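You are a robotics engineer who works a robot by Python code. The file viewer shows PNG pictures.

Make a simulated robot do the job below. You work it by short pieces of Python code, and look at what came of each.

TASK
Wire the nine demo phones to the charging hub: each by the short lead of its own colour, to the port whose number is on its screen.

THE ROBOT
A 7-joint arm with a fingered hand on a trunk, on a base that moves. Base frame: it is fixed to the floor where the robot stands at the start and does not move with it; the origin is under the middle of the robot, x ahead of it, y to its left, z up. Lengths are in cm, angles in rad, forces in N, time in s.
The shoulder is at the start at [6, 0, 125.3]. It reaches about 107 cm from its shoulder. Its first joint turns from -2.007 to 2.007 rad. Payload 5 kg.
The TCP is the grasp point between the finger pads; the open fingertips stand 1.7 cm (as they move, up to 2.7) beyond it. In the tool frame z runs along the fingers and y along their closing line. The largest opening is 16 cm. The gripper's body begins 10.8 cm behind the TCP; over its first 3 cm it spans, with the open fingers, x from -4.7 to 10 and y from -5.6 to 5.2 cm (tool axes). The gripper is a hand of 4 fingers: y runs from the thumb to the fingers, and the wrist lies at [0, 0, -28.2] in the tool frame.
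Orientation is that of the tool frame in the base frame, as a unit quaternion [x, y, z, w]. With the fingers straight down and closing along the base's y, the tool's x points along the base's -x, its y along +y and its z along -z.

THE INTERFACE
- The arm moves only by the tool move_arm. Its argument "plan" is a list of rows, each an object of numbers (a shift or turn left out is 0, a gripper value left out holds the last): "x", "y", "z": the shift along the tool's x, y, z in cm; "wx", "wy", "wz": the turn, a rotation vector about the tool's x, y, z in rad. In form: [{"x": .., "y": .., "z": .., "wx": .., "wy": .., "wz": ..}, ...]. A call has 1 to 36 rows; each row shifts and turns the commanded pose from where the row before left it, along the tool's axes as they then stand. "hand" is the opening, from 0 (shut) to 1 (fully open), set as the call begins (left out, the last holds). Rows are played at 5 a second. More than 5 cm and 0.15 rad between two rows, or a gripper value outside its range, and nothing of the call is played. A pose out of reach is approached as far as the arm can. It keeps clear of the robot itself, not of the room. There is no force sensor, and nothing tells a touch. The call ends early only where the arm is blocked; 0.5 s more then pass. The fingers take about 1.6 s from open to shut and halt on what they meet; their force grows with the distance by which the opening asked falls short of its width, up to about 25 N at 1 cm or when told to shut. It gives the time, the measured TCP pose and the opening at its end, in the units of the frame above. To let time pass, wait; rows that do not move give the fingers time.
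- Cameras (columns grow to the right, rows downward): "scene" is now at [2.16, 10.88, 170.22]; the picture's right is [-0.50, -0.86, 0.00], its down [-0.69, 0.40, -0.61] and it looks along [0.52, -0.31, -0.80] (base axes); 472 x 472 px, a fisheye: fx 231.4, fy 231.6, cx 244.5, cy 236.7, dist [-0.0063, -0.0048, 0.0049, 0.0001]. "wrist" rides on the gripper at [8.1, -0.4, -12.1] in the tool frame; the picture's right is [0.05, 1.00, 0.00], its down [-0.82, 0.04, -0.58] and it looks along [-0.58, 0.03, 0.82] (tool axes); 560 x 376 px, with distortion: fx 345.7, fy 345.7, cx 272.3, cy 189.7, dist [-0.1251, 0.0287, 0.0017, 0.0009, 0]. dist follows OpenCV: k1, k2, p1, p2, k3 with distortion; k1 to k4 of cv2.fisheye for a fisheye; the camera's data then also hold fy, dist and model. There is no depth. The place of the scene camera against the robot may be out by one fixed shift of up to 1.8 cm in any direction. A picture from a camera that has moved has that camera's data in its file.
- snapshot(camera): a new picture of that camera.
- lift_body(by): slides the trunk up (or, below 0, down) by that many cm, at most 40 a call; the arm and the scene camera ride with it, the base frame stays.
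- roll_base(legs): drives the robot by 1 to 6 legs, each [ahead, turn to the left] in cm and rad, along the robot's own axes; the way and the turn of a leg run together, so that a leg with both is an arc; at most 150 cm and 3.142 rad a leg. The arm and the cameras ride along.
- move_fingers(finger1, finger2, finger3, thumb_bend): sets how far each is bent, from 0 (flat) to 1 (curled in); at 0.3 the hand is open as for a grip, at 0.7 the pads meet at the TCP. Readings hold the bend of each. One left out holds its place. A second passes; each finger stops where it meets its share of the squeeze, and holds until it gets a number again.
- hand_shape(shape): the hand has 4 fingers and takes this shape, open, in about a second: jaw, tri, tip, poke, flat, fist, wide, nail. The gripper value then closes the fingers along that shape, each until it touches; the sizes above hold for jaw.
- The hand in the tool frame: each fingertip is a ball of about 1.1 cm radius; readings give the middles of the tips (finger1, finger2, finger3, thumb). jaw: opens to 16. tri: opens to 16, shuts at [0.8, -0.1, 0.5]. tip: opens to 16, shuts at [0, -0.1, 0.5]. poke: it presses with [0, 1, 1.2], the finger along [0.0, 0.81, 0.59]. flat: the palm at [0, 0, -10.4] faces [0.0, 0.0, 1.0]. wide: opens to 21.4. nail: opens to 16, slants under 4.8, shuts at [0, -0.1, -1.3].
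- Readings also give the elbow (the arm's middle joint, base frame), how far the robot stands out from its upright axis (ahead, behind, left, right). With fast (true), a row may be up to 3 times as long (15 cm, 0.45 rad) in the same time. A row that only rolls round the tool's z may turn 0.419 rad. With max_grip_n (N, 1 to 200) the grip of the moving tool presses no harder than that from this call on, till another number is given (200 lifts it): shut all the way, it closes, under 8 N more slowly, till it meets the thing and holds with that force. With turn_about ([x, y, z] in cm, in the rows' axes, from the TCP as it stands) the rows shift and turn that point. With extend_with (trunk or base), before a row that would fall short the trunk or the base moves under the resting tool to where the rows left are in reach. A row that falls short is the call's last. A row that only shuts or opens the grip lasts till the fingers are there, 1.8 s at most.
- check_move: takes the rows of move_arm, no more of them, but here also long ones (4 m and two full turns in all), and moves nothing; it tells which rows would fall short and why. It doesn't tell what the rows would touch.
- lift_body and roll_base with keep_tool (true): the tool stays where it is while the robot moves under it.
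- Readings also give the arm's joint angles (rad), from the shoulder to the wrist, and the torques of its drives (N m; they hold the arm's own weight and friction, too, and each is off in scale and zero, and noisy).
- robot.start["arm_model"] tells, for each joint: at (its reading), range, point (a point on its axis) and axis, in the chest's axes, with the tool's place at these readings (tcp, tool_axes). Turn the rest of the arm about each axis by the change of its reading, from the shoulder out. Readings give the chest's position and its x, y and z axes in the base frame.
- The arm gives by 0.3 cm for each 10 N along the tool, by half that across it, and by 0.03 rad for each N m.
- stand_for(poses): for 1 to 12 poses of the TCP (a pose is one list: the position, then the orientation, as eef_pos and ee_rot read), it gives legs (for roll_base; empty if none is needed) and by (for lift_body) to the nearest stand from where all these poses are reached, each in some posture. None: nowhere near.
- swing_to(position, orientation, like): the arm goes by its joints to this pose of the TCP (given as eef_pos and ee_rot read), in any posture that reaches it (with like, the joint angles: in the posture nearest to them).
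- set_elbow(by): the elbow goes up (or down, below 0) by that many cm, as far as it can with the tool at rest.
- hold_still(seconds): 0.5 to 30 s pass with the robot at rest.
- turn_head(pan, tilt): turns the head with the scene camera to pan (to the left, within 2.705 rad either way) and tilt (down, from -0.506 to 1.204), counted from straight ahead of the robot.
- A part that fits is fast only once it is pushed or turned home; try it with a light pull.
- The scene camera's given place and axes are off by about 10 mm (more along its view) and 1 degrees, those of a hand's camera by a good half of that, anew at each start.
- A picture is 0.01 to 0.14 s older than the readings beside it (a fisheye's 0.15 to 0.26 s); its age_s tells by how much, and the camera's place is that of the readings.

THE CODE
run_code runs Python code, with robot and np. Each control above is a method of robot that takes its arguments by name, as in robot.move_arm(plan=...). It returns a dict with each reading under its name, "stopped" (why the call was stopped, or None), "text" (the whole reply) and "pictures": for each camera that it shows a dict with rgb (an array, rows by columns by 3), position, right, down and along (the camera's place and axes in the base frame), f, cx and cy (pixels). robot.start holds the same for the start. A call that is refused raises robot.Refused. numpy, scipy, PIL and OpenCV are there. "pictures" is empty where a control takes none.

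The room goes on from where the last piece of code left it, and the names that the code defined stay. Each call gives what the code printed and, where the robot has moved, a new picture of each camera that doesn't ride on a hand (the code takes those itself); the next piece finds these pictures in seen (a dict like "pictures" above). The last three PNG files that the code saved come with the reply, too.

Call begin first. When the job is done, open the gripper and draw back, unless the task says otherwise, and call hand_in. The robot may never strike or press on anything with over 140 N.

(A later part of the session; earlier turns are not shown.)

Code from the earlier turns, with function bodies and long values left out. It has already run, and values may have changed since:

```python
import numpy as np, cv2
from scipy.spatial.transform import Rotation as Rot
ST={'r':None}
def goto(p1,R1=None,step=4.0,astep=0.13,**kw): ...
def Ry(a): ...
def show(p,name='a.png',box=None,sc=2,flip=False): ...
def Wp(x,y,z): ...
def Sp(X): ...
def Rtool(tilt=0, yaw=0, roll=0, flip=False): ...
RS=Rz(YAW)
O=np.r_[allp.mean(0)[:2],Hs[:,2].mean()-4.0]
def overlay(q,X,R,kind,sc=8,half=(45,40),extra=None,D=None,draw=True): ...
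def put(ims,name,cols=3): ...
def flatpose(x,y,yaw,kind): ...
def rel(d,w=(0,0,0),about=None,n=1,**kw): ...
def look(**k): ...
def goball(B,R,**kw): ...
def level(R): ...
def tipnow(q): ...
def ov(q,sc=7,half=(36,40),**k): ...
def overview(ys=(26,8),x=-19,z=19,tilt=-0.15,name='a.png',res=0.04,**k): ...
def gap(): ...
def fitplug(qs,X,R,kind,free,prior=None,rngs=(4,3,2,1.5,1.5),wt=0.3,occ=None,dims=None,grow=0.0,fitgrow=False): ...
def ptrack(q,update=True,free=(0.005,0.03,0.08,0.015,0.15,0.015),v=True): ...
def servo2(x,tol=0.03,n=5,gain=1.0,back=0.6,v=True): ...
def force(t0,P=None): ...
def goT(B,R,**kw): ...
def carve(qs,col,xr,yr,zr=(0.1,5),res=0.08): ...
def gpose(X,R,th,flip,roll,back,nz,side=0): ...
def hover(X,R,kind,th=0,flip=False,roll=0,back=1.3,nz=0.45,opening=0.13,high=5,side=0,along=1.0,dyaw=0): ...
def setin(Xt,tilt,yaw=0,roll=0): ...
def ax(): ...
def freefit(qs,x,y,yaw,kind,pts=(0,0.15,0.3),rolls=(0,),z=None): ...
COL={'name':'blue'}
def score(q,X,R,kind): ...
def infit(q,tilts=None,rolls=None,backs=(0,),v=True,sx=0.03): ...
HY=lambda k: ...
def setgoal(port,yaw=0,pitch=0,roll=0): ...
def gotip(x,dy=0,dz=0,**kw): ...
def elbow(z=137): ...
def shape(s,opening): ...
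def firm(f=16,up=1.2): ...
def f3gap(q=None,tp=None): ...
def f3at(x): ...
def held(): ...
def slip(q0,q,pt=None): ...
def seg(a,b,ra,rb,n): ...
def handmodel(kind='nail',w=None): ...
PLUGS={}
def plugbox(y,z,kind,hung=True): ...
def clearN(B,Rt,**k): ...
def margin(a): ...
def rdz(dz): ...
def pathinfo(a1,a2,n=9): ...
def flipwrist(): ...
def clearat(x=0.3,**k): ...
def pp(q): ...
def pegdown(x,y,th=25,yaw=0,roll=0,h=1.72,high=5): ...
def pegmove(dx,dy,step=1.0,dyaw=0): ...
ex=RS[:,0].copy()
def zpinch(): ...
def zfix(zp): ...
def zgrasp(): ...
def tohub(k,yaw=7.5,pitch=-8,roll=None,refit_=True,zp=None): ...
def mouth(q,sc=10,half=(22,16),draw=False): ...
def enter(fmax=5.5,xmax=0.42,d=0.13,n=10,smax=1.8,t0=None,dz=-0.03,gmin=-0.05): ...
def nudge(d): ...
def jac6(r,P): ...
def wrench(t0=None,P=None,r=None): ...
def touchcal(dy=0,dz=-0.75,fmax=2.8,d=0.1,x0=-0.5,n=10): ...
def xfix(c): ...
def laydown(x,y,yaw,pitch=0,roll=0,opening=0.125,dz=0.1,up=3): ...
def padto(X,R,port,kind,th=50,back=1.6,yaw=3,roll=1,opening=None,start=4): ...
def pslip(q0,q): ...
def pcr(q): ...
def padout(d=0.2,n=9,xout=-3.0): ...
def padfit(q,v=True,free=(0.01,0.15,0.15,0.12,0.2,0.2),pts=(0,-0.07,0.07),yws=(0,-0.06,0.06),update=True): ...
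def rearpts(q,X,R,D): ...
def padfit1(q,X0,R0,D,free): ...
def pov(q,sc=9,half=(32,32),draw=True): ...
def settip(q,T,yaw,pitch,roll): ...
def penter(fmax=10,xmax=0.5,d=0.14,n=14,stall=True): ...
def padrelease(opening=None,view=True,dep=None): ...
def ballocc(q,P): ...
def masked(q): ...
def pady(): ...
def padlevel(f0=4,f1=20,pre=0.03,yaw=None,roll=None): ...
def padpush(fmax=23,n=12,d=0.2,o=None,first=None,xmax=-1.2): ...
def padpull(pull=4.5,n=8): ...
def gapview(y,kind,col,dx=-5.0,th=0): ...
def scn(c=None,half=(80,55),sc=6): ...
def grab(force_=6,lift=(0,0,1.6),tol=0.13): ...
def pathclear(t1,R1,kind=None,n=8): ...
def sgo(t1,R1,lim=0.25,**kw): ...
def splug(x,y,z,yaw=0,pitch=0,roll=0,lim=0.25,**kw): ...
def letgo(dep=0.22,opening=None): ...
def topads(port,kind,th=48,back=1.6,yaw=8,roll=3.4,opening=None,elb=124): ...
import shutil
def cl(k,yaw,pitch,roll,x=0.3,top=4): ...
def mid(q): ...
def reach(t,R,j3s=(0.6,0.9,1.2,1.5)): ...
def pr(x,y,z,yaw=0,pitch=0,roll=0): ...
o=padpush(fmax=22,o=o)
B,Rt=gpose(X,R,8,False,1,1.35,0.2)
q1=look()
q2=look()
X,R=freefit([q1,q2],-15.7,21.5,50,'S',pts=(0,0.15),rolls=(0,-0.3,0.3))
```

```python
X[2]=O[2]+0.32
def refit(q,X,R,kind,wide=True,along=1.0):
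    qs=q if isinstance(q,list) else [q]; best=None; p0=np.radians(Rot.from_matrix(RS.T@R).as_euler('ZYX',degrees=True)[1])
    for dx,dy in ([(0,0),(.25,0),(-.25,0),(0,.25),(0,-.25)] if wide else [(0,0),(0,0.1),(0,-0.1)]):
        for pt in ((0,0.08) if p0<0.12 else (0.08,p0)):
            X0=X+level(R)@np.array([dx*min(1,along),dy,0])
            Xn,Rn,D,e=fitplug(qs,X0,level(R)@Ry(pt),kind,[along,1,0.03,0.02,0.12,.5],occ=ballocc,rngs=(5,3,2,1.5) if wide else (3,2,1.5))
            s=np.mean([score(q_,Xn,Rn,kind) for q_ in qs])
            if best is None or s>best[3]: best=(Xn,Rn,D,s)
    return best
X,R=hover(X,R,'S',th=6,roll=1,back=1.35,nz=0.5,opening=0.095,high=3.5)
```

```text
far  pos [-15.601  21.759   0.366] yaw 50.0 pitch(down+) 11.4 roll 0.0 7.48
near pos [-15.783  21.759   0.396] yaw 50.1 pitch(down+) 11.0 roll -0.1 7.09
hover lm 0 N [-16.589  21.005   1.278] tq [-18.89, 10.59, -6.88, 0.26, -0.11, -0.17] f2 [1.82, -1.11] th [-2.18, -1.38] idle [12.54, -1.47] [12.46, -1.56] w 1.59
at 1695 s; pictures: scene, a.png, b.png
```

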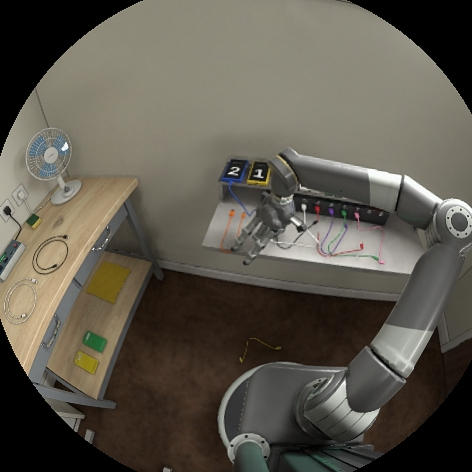

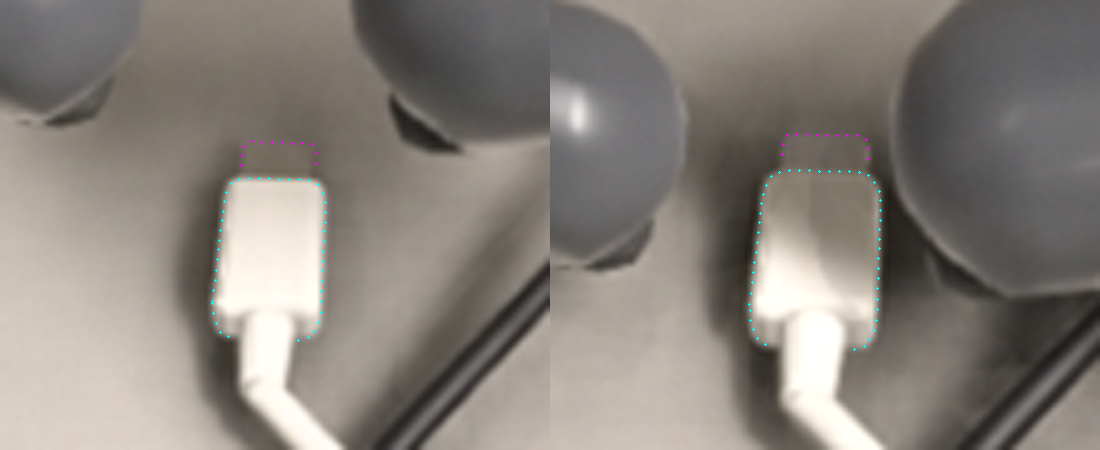

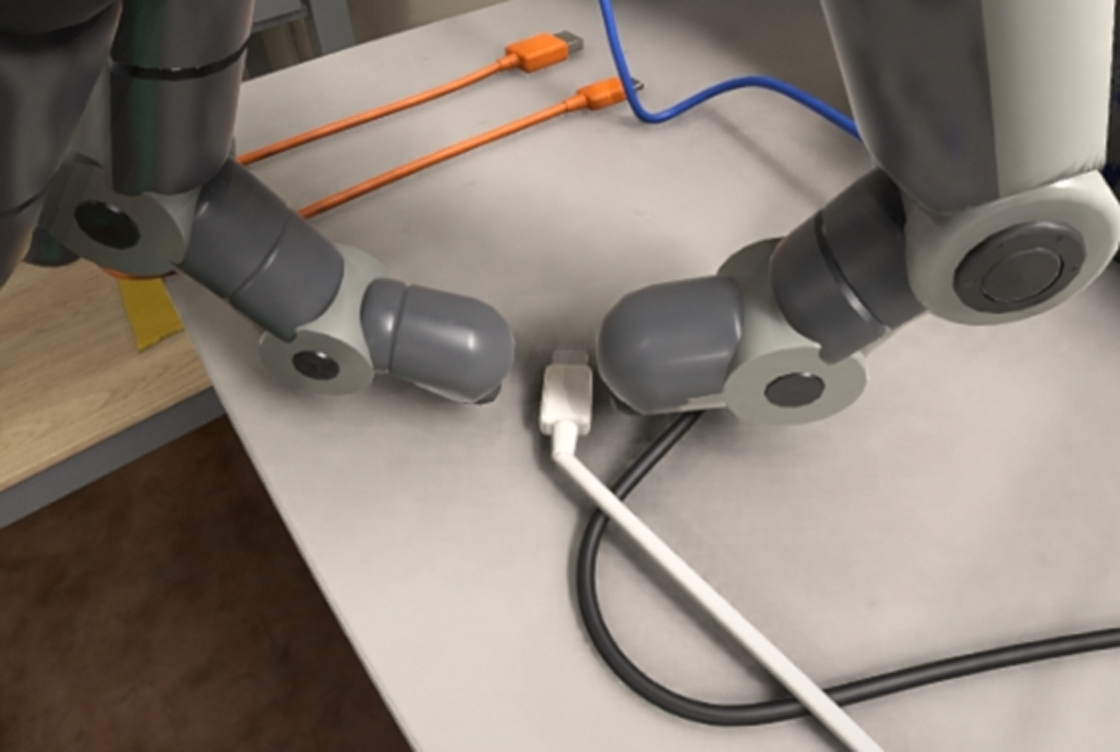

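```python
ST['G']['side']=0.05
grab(6,lift=(0,0,1.6))
print(gap(),ST['r']['fingertips'])
if held():
    rel((0,0,1.4),n=2); q=firm(18,up=0); print('zp',zpinch()); put([ov(q,sc=9,half=(30,32)),ov(q,sc=9,half=(30,32),draw=False)],'a.png'); show(q,'b.png',flip=True)
```

```text
down lm 0 N [-16.535  20.542   0.469] err(plug axes) [0.05 0.05 0.03] F [ 0.2  0.2 -0.8]
width 0.13 0.13 held True
0.23 [[2.99, 9.52, 0.53], [-0.04, 1.07, -1.09], [-3.04, 9.79, 0.33], [-0.04, -1.46, -1.34]]
  guess in tool [-1.385 -0.045  0.12 ] tilt 16.8 yaw 0.0 roll -2.0
  infit in tool [-1.383 -0.066  0.127] tilt 16.4 yaw -0.8 roll 0.4 4.17 reg 0.58
  gap 0.23 pos [-15.528  21.623   3.568] yaw 49.8 pitch(down+) 10.3 roll 1.2
zp -0.2785900431112028
at 1705 s; pictures: scene, c.png, a.png, b.png
```

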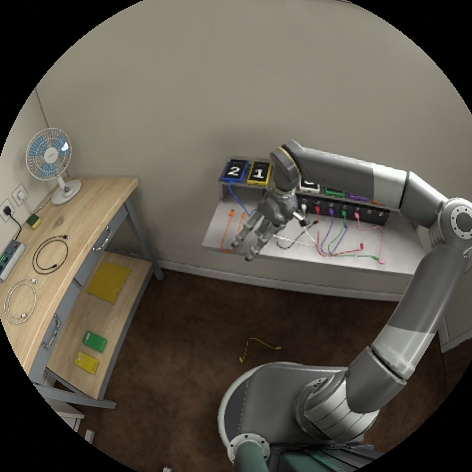

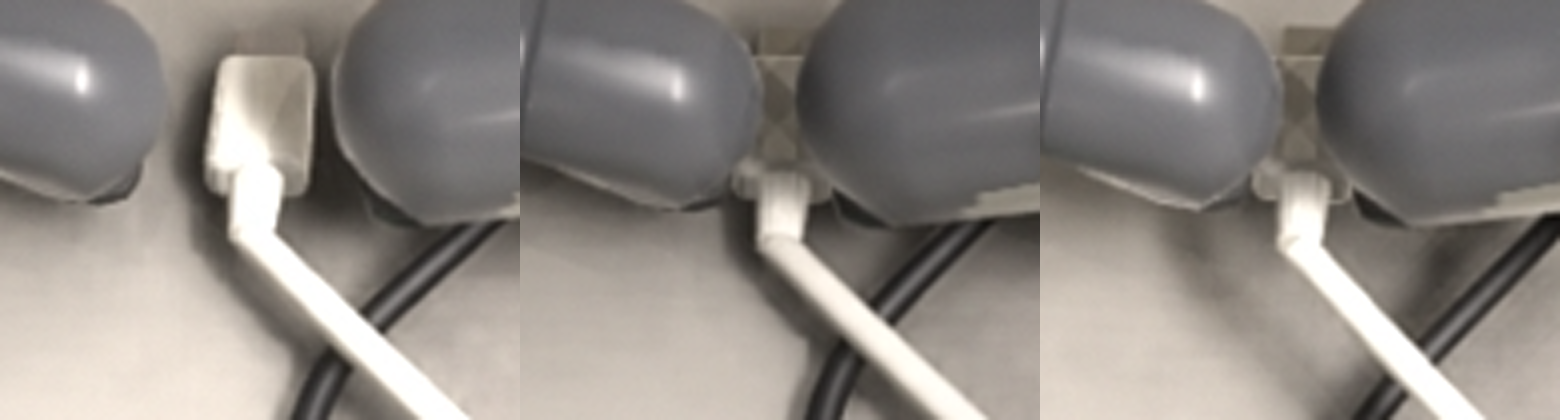

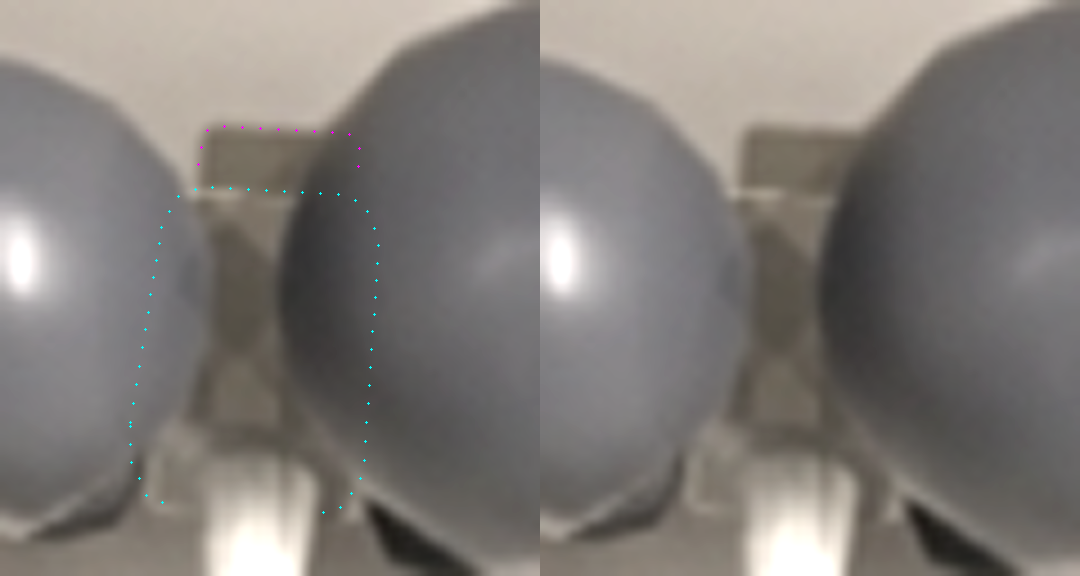

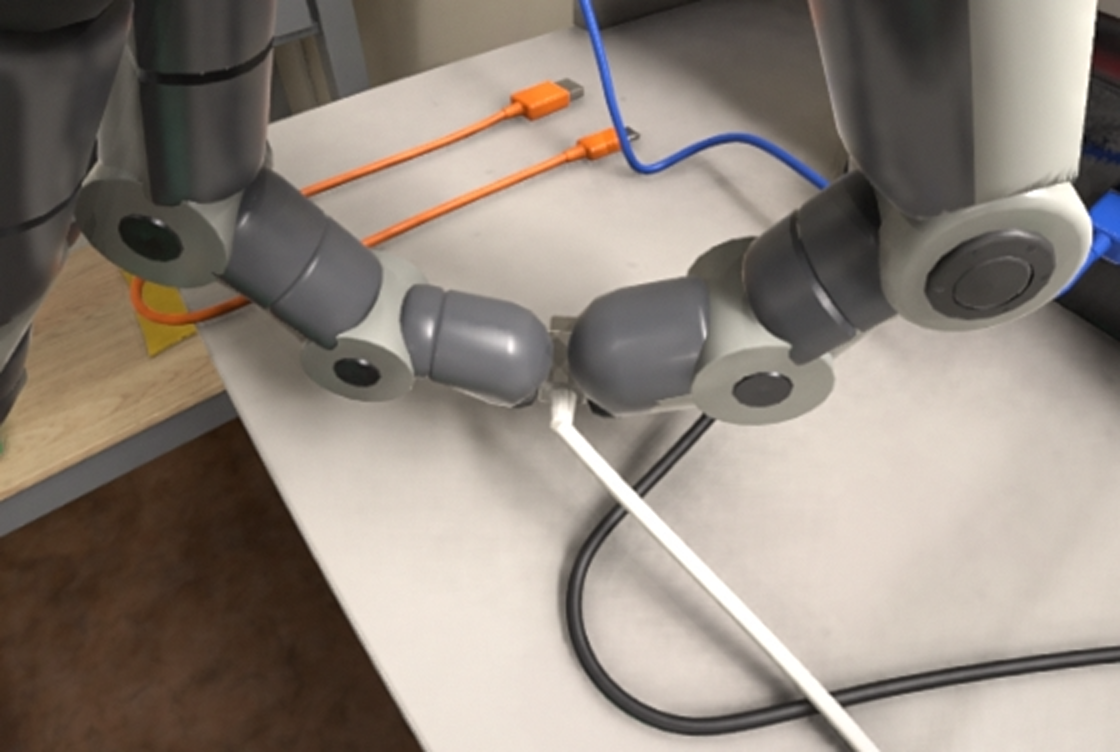

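```python
PY=dict(blue=37.6,yellow=28.2,red=18.8,white=9.4,green=0.0,purple=-9.4,orange=-18.8,black=-28.2,pink=-37.6); PZ=10.775
splug(-13,18,9,25,0,step=3); splug(-7,11,12,0,-3,step=3); elbow(126)
setgoal((PY['white'],PZ),0,-3,0); print(clearat(0.6),f3at(0.6))
gotip(-2.5,dz=0.3); q=look(); infit(q,tilts=(0,-4,4),rolls=(0,-4,4)); print(zpinch(),q['nlm'],ST['r']['joint angles'])
put([ov(q,sc=9,half=(30,36)),ov(q,sc=9,half=(30,36),draw=False)],'a.png'); show(q,'b.png',flip=True)
```

```text
[(0.13, 'f3', 'phones'), (0.71, 'thtip', 'phones'), (0.83, 'f2tip', 'phones'), (1.01, 'th', 'phones'), (1.13, 'f2', 'phones')] 0.26
  infit in tool [-1.38  -0.068  0.133] tilt 14.5 yaw 1.4 roll 4.3 6.02 reg 0.68
-0.22363204690312752 10 [0.827, 0.826, 1.503, 1.684, -1.501, 1.445, -1.138]
at 1708 s; pictures: scene, a.png, b.png
```

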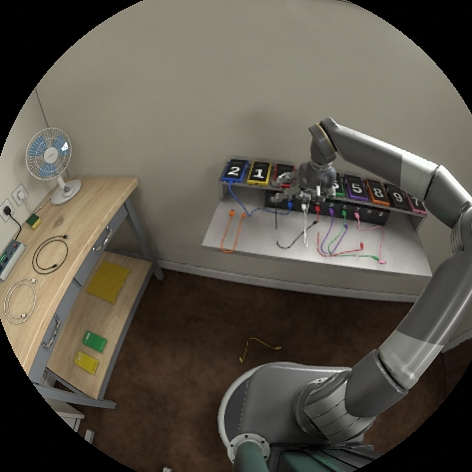

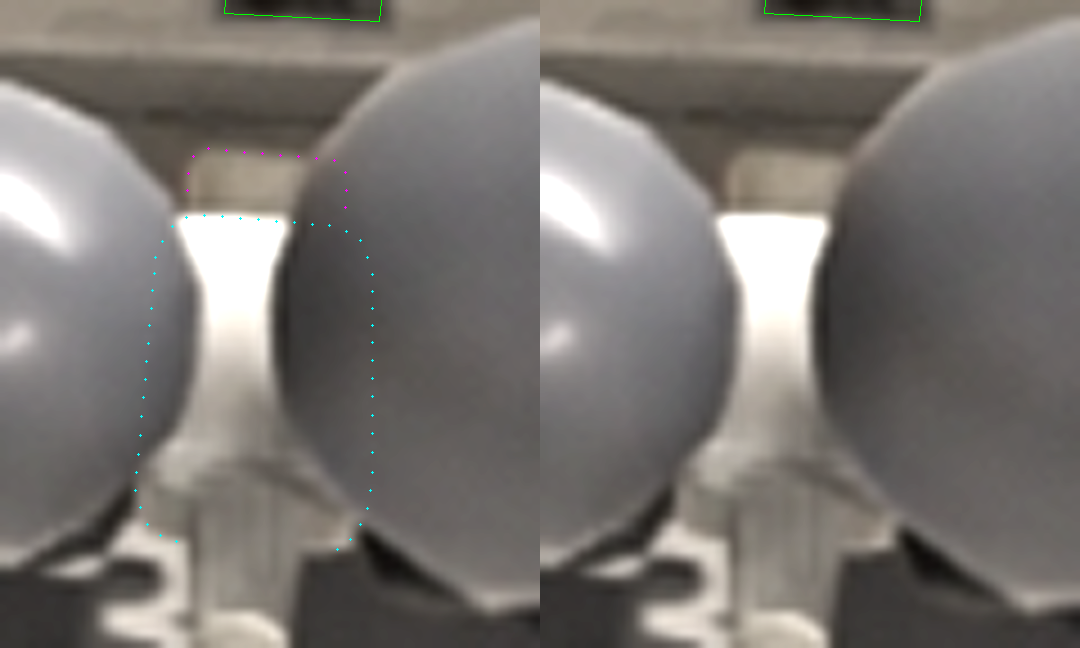

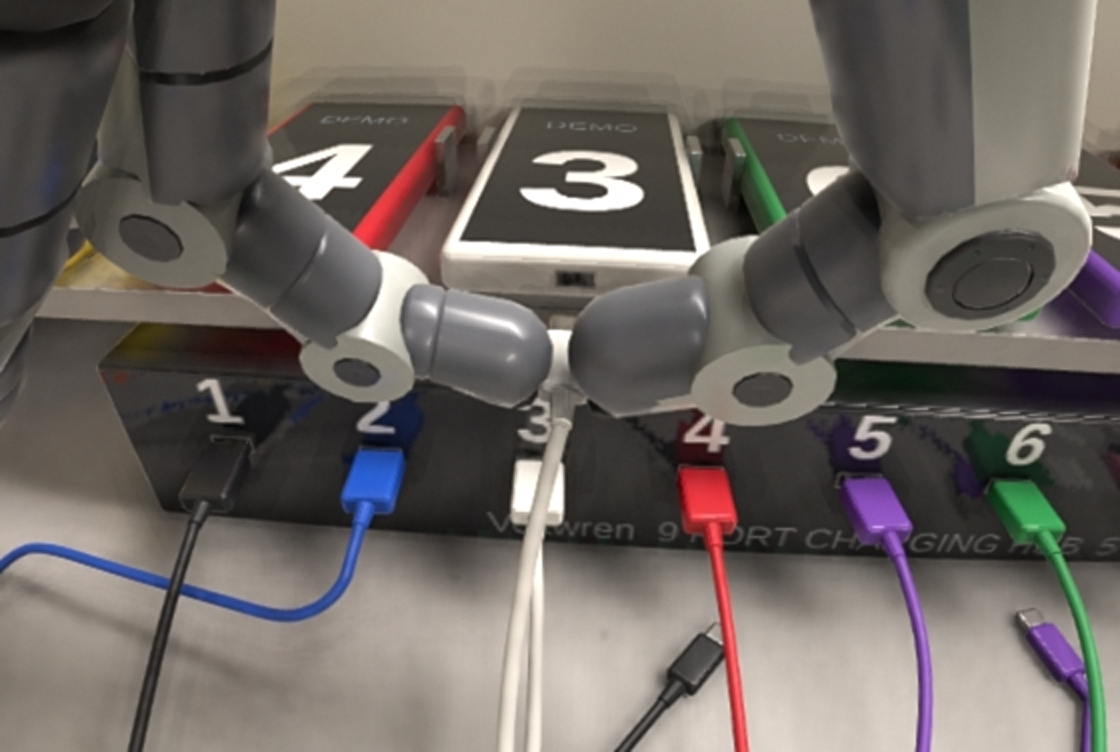

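```python
G=ST['G']; setin(G['Xt'],15,0,1.0)
ptrack(q,free=(0.01,0.1,0.08,0.015,0.1,0.02))
setgoal((PY['white'],PZ),0.5,-4,2.0); print(clearat(0.6),f3at(0.6))
c=touchcal(dy=-1.15,dz=0,fmax=2.5); print(c)
```

```text
ptrack in tool [-1.382 -0.067  0.131] tilt 14.5 yaw 0.7 roll 1.1 tip shift [0.002 0.01  0.008] 5.69
[(0.39, 'f3', 'phones'), (0.71, 'thtip', 'phones'), (0.8, 'f2tip', 'phones'), (1.02, 'th', 'phones'), (1.09, 'f2', 'phones')] 0.53
 touch lm 17 tip [-0.469  8.266 10.786] corner -0.455 F [0.7 0.3 0. ] f3 0.62
 touch lm 16 tip [-0.343  8.322 10.766] corner -0.328 F [ 0.3 -0.1 -0.2] f3 0.58
 touch lm 16 tip [-0.173  8.238 10.756] corner -0.159 F [1.4 0.1 0.9] f3 0.58
 touch lm 16 tip [-0.169  8.247 10.77 ] corner -0.155 F [ 3.5  0.5 -0. ] f3 0.59
-0.1546769585310957
at 1712 s; pictures: scene
```

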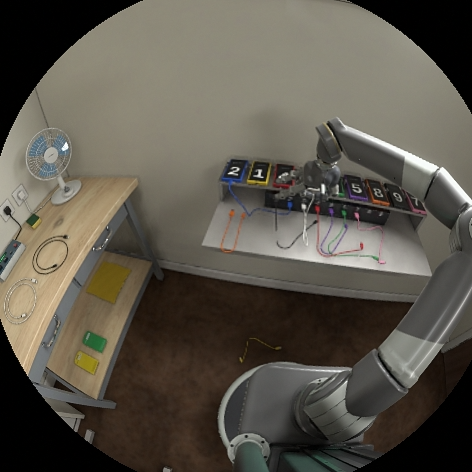

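```python
xfix(-0.16)
gotip(-0.9); q=servo2(-0.3,tol=0.04,n=5)
put([ov(q,sc=9,half=(30,36)),mouth(q,sc=12,half=(22,27))],'a.png'); show(q,'b.png',flip=True)
```

```text
xfix in tool [-1.502 -0.06   0.275] tilt 14.5 yaw 0.7 roll 1.1 zp -0.11
  servo 0 lm 12 tip [-0.903  9.525 10.857] rot [-0.1 -0.2  0.2]
  servo 1 lm 13 tip [-0.307  9.399 10.863] rot [-0.1 -0.3  0.1]
  servo 2 lm 13 tip [-0.343  9.259 10.809] rot [-0.2 -0.3  0.1]
  servo 3 lm 13 tip [-0.281  9.472 10.711] rot [-0.1 -0.3  0.1]
  servo 4 lm 12 tip [-0.319  9.432 10.782] rot [-0.2 -0.3  0.1]
at 1717 s; pictures: scene, a.png, b.png
```

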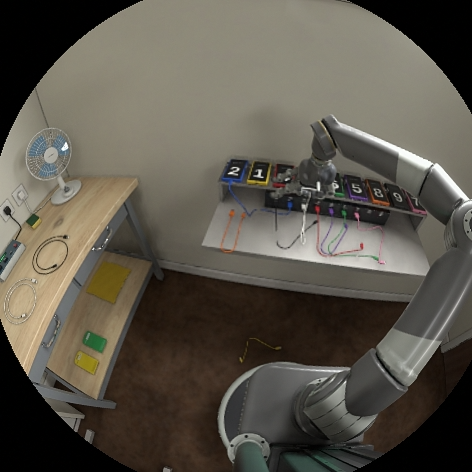

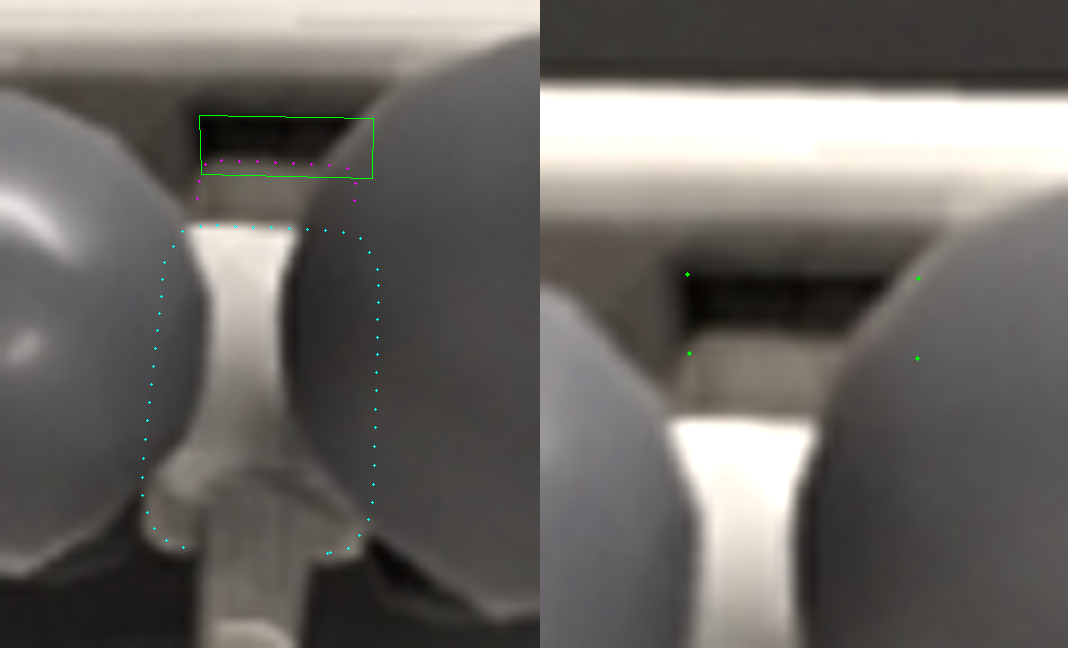

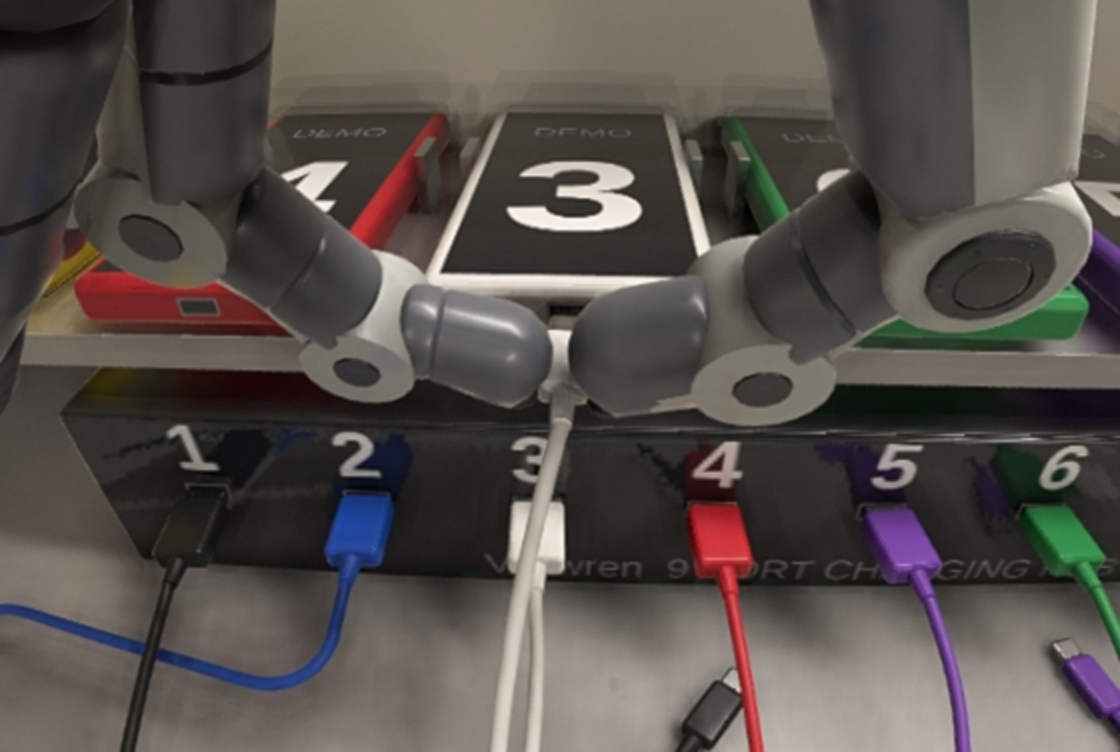

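```python
q=enter(fmax=6.5,xmax=0.66,dz=0,gmin=-0.1,n=10)
```

```text
enter lm 13 tip [-0.213  9.465 10.754] F [-0.2 -0.3  0.1] slip [0. 0. 1.] f3 0.64
 enter lm 13 tip [-0.092  9.389 10.743] F [-0.9 -0.2  0.7] slip [-0.  0.  1.] f3 0.63
 enter lm 13 tip [-0.028  9.409 10.761] F [ 1.3  0.1 -0.1] slip [0.  0.1 1. ] f3 0.64
 enter lm 12 tip [ 0.081  9.429 10.775] F [3.4 0.3 2.2] slip [-0.  0.  1.] f3 0.67
 enter lm 13 tip [ 0.115  9.419 10.779] F [ 5.9 -0.3  1.9] slip [0. 0. 1.] f3 0.67
 enter lm 12 tip [ 0.16   9.442 10.776] F [8.1 1.  2.1] slip [0.1 0.1 1. ] f3 0.66
at 1720 s; pictures: scene, a.png
```

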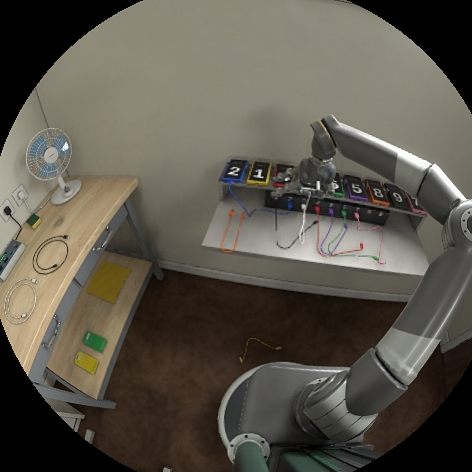

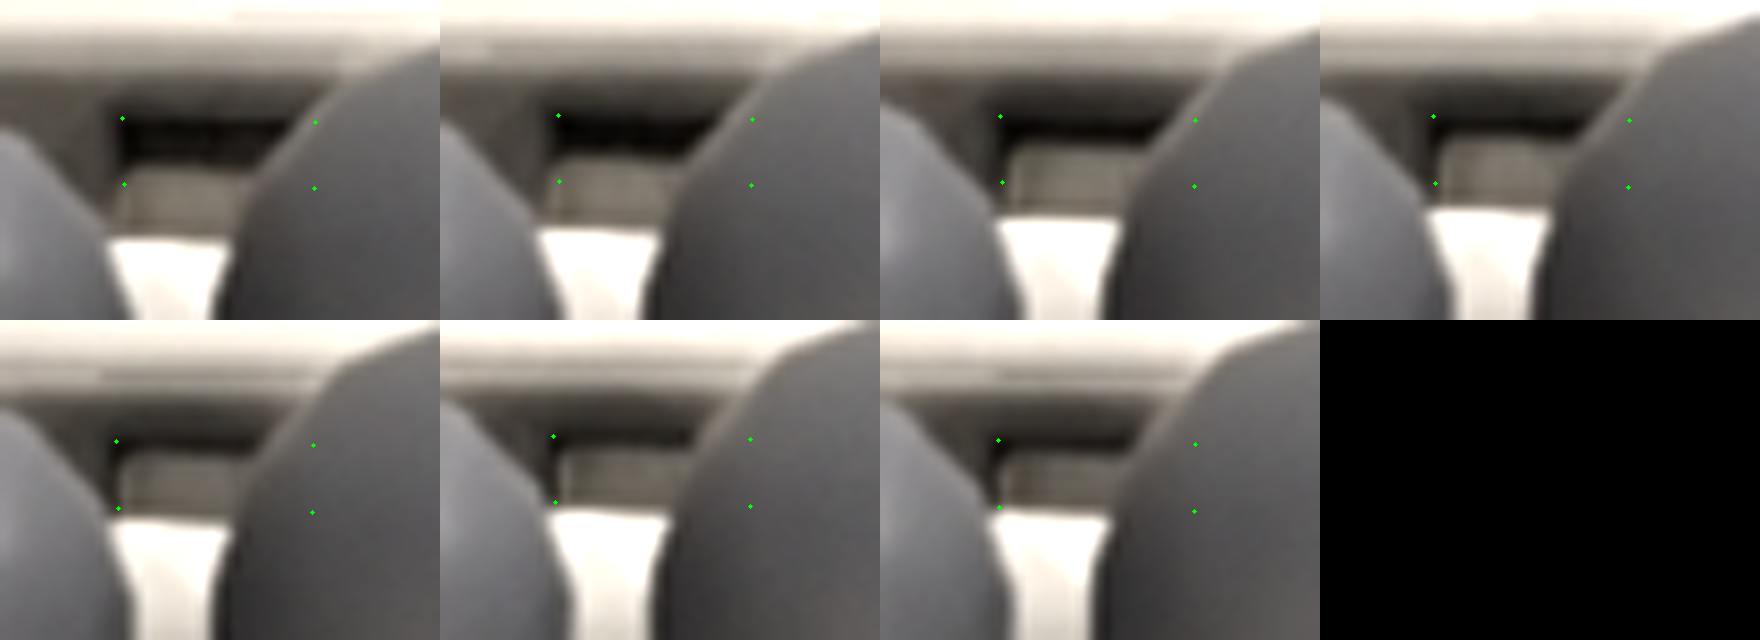

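```python
def npush(fmax=13,d=0.12,n=6,xmax=0.74,smax=1.0):
    t0=ST['t0']; q0=q=ST['q']; F=force(t0); o=[mouth(q)]
    for i in range(n):
        e=np.clip(-F[1:]/np.array([35,40]),-0.06,0.06)*(abs(F[1:])>0.9)
        rel((d,e[0],e[1])); q=look(); F=force(t0); s=slip(q0,q); T=Sp(tipnow(q)[0]); print(' npush lm',q['nlm'],'tip',T,'F',F.round(1),'slip',s.round(1),'f3',f3gap(q),'gap',gap()); o.append(mouth(q))
        if F[0]>fmax or T[0]>xmax or abs(s[1])>smax: break
    put(o[-8:],'a.png',cols=4); return q
q=npush(fmax=12.5); put([ov(q,sc=9,half=(30,36)),ov(q,sc=9,half=(30,36),draw=False)],'b.png')
```

```text
npush lm 14 tip [ 0.471  9.442 10.723] F [ 4.2 -0.8  0.8] slip [9. 9. 0.] f3 0.61 gap 0.23
at 1721 s; pictures: scene, a.png, b.png
```

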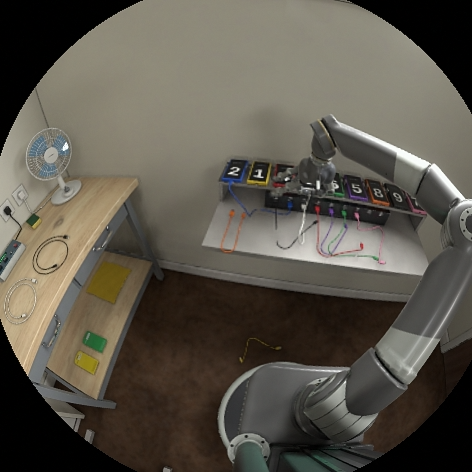

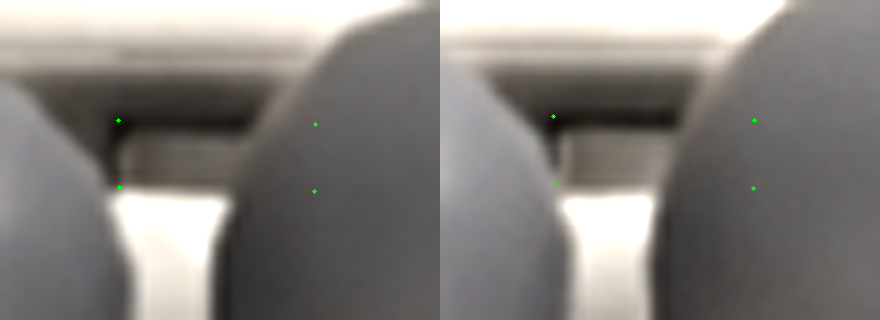

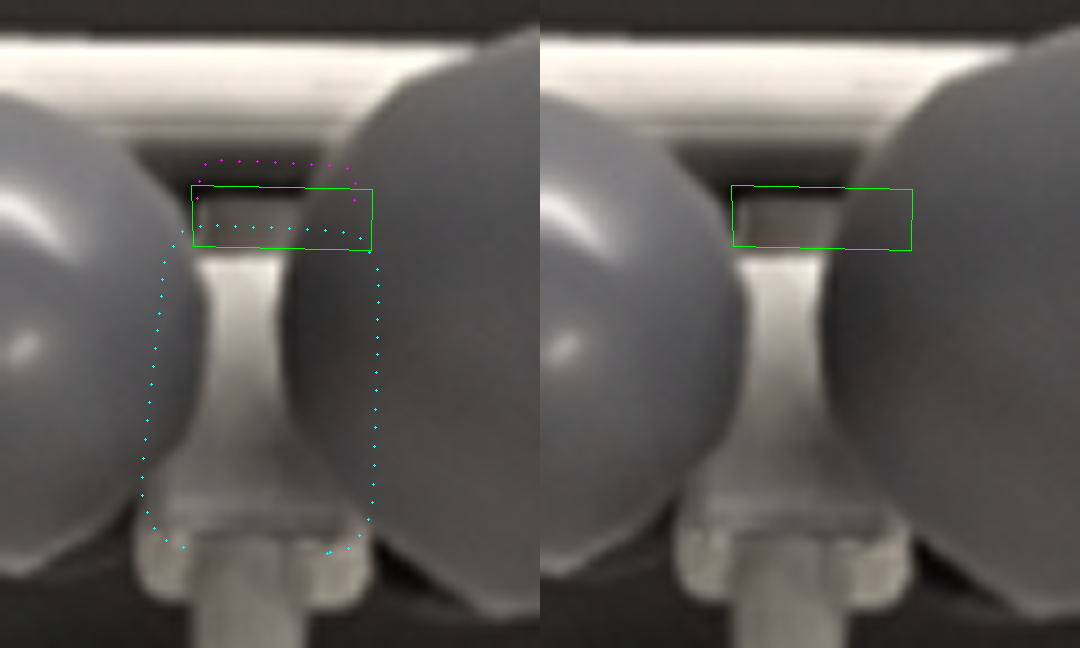

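```python
q=nudge((0.12,0,0.0))
if force(ST['t0'])[0]<6: q=nudge((0.08,0,0))
put([mouth(q)],'c.png')
X,R=letgo(0.17)
```

```text
nudge (0.12, 0, 0.0) lm 14 tip [ 0.583  9.423 10.692] F [ 3.1 -1.6  1. ] slip [-1.5 -2.7  0.7] f3 0.58
 nudge (0.08, 0, 0) lm 13 tip [ 0.587  9.424 10.685] F [ 5.8 -0.8  0.9] slip [0.  0.1 1. ] f3 0.57
hang depth 0.19 pos [-0.514  9.442 10.657] yaw -3.6 pitch(down+) -11.7 roll -1.0 8.69
at 1725 s; pictures: scene, c.png, a.png, b.png
```

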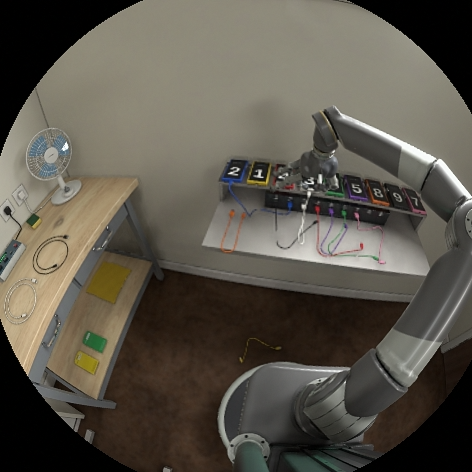

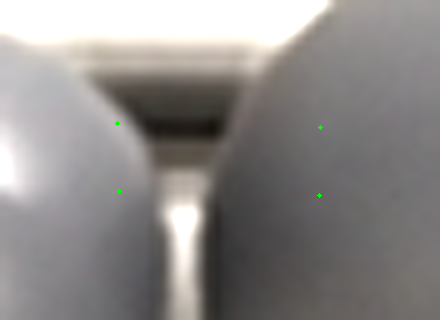

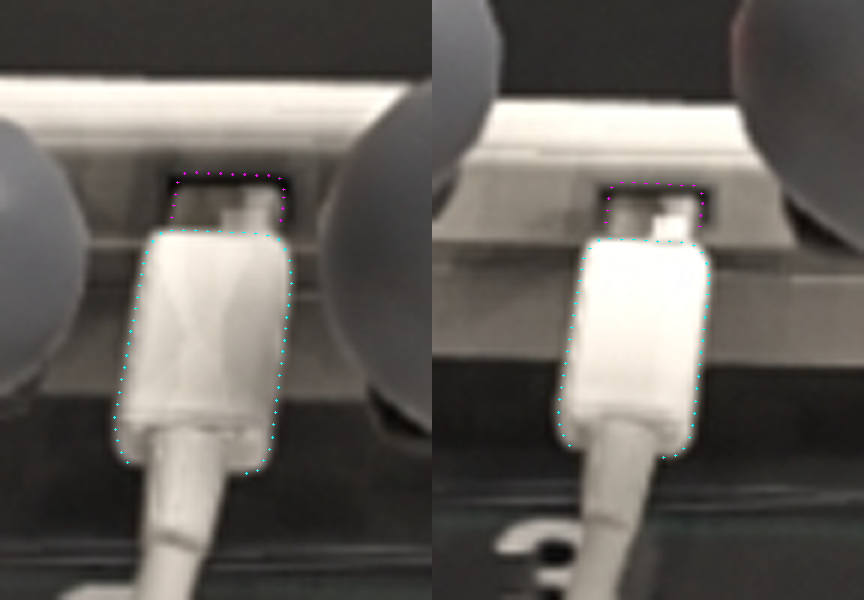

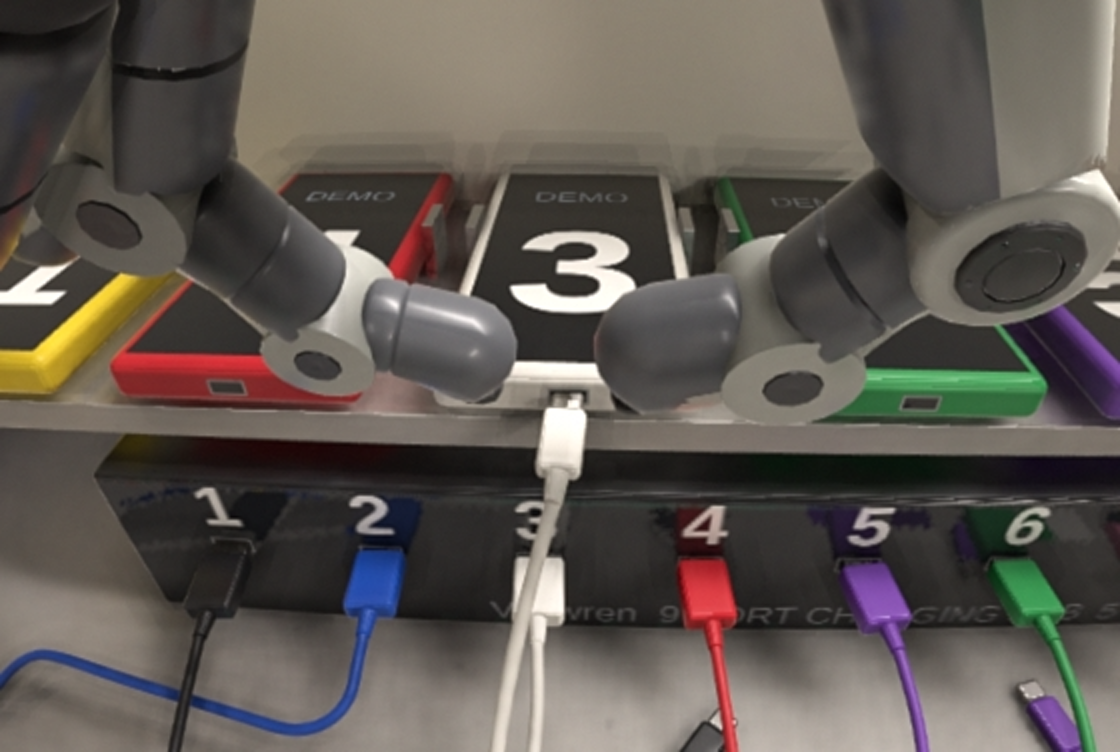

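```python
topads((PY['white'],PZ),'S',th=40,back=1.45,yaw=2,roll=3.4,elb=126)
```

```text
hang depth 0.20 pos [-0.509  9.438 10.653] yaw -3.7 pitch(down+) -11.7 roll -0.4 8.75
[(0.72, 'thtip', 'phones'), (0.88, 'f2tip', 'phones'), (1.44, 'thtip', 'upper'), (1.64, 'f2tip', 'upper')]
pads at [-1.949  9.421 10.362] err [ 0.02  0.11 -0.  ] lm 11 F [-1.6 -0.4  1.5] [1.016, 0.827, 1.585, 1.974, -1.778, 1.035, -0.672]
at 1734 s; pictures: scene, a.png, b.png
```

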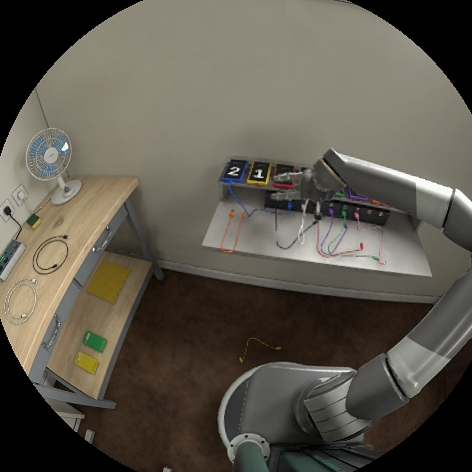

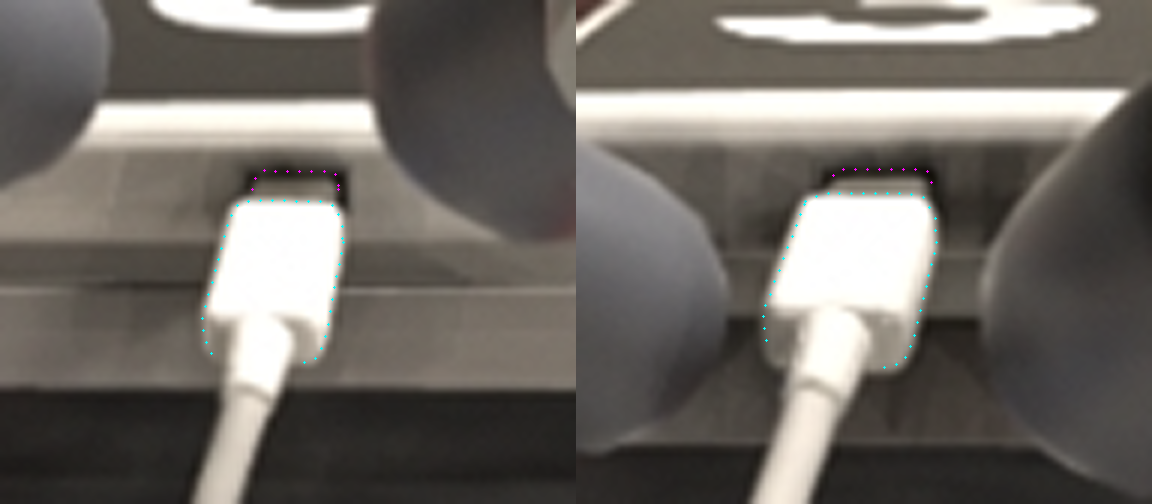

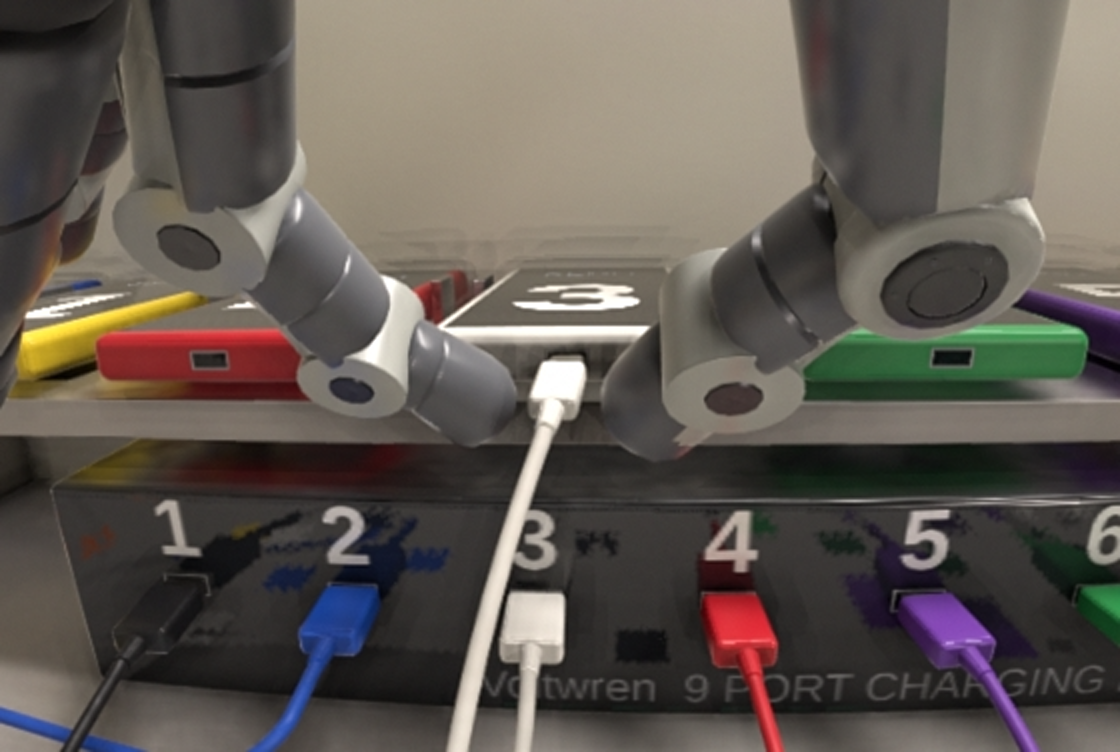

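```python
o=padlevel(); o=padpush(fmax=19,o=o,d=0.18,xmax=-1.28)
put(o[-8:],'a.png',cols=4)
```

```text
shut [-1.969  9.43  10.405] 0.63 level [-1.982  9.45  10.848] 0.55 F [ 1.4  1.7 -0.5] [0.03, 0.69, 0.0, 0.68] 0.09
 push lm 12 [-1.937  9.471 10.836] F [ 6.2  2.3 -1.1] slip [ 0.4 -0.1  1. ] f3 2.36
 push lm 11 [-1.875  9.465 10.761] F [ 8.4  1.9 -0.9] slip [ 0.8 -0.7  1. ] f3 2.28
 push lm 12 [-1.758  9.488 10.723] F [11.9  2.7 -0.9] slip [ 1.2 -1.5  1. ] f3 2.2
 push lm 13 [-1.685  9.458 10.829] F [11.8  1.7  0.5] slip [ 1.3 -0.3  1. ] f3 2.3
 push lm 12 [-1.493  9.434 10.691] F [13.   1.4 -1.6] slip [ 1.2 -1.3  1. ] f3 2.11
 push lm 11 [-1.416  9.409 10.748] F [14.1  0.8  0.7] slip [ 1.5 -0.9  1. ] f3 2.15
 push lm 12 [-1.411  9.414 10.753] F [15.9  1.5  0.7] slip [ 1.5 -0.9  1. ] f3 2.15
 push lm 12 [-1.407  9.502 10.765] F [21.3  1.6 -0. ] slip [-0.1 -0.8  1. ] f3 2.07
at 1743 s; pictures: scene, a.png
```

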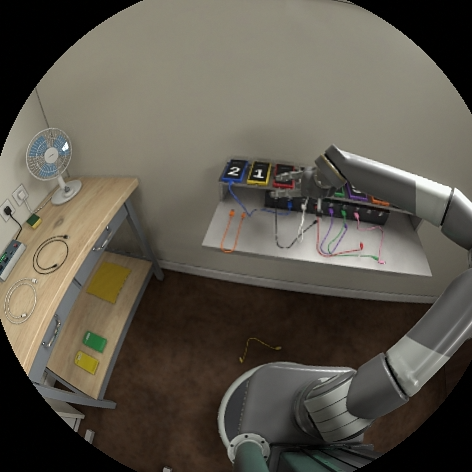

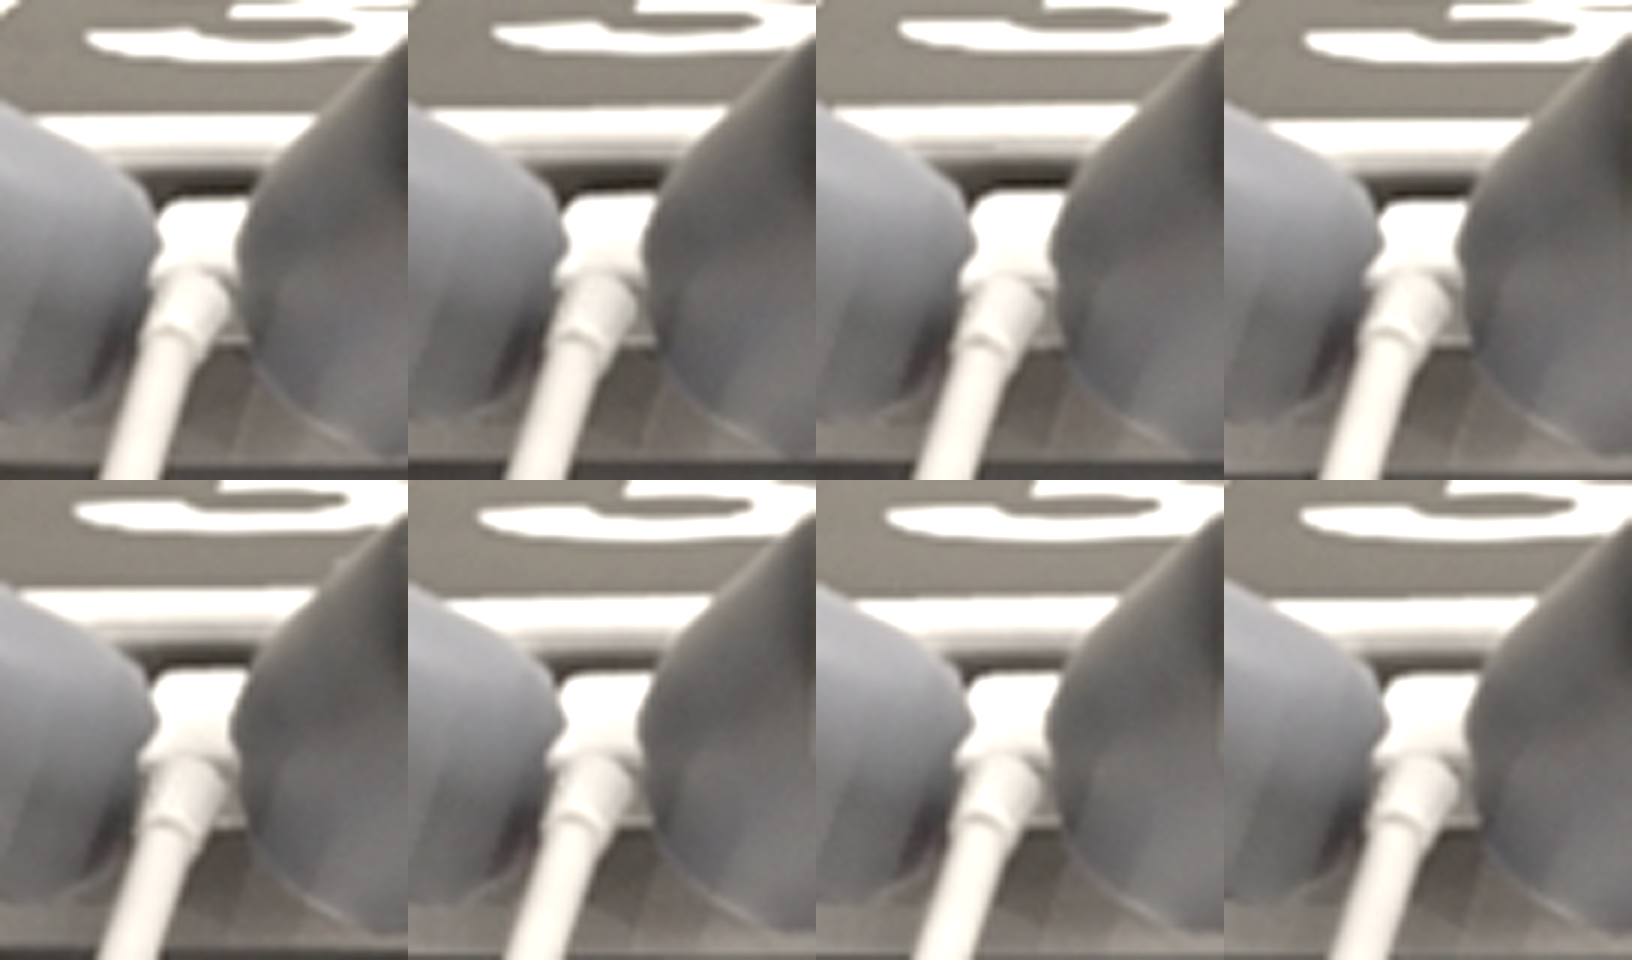

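```python
padpull(pull=3.5); padrelease(); PLUGS['Pwhite']=plugbox(PY['white'],PZ,'S')
shutil.copy('a.png','c.png')
goT(Wp(-10,14,18),Rtool(np.radians(10),0,0)); shape('nail',0.115)
vs=[]
for P,th,yw in(((-14,24,12),0,25),((-17,33,14),0,0),((-14,42,12),0,-25)):
    goto(Wp(*P),Rtool(np.radians(th),np.radians(yw),0)); vs.append(look()); print(vs[-1]['nlm'],ST['r']['joint angles'])
g=carve(vs,'blue',(-12,-0.3),(22,40),(0.1,11.5),res=0.1); print(len(g))
for y in range(22,40):
    s=g[(g[:,1]>=y)&(g[:,1]<y+1)]
    if len(s): print(y,s.min(0).round(1),s.max(0).round(1))
put([mid(v) for v in vs],'a.png',cols=2)
```

```text
back -0.7 [-1.443  9.46  10.805] F [ 7.5 -0.4  0.4]
 back -0.36 [-1.513  9.476 10.749] F [ 0.6  0.2 -2.2]
 back -0.13 [-1.53   9.421 10.774] F [-2.5 -1.4  0.4]
 back -0.12 [-1.566  9.433 10.761] F [-4.9 -0.9 -0.9]
hang depth 0.67 pos [-0.048  9.389 10.776] yaw 0.2 pitch(down+) -4.5 roll 0.1 8.37
1 [0.442, 0.794, 1.396, 1.494, -1.356, 1.817, -1.606]
1 [0.225, 0.782, 1.34, 1.391, -1.339, 1.861, -1.084]
goto err [-0.36  0.41  0.06] 0.008
0 [-0.127, 0.888, 1.141, 1.068, -1.421, 1.946, -0.703]
5162
31 [-6.6 31.9  4.7] [-6.5 31.9  4.9]
32 [-6.8 32.   4.8] [-6.2 32.9  6.2]
33 [-6.6 33.   5.9] [-6.  33.9  7.3]
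34 [-6.4 34.   7. ] [-0.4 34.9 11.4]
35 [-6.  35.   7.8] [-0.4 35.9 11.4]
36 [-5.5 36.   8.8] [-0.4 36.9 11.4]
37 [-4.6 37.   9.8] [-0.4 37.9 11.4]
38 [-1.5 38.  10.3] [-0.4 38.9 11.4]
39 [-1.5 39.  10.7] [-0.4 39.9 11.4]
at 1759 s; pictures: scene, b.png, c.png, a.png
```

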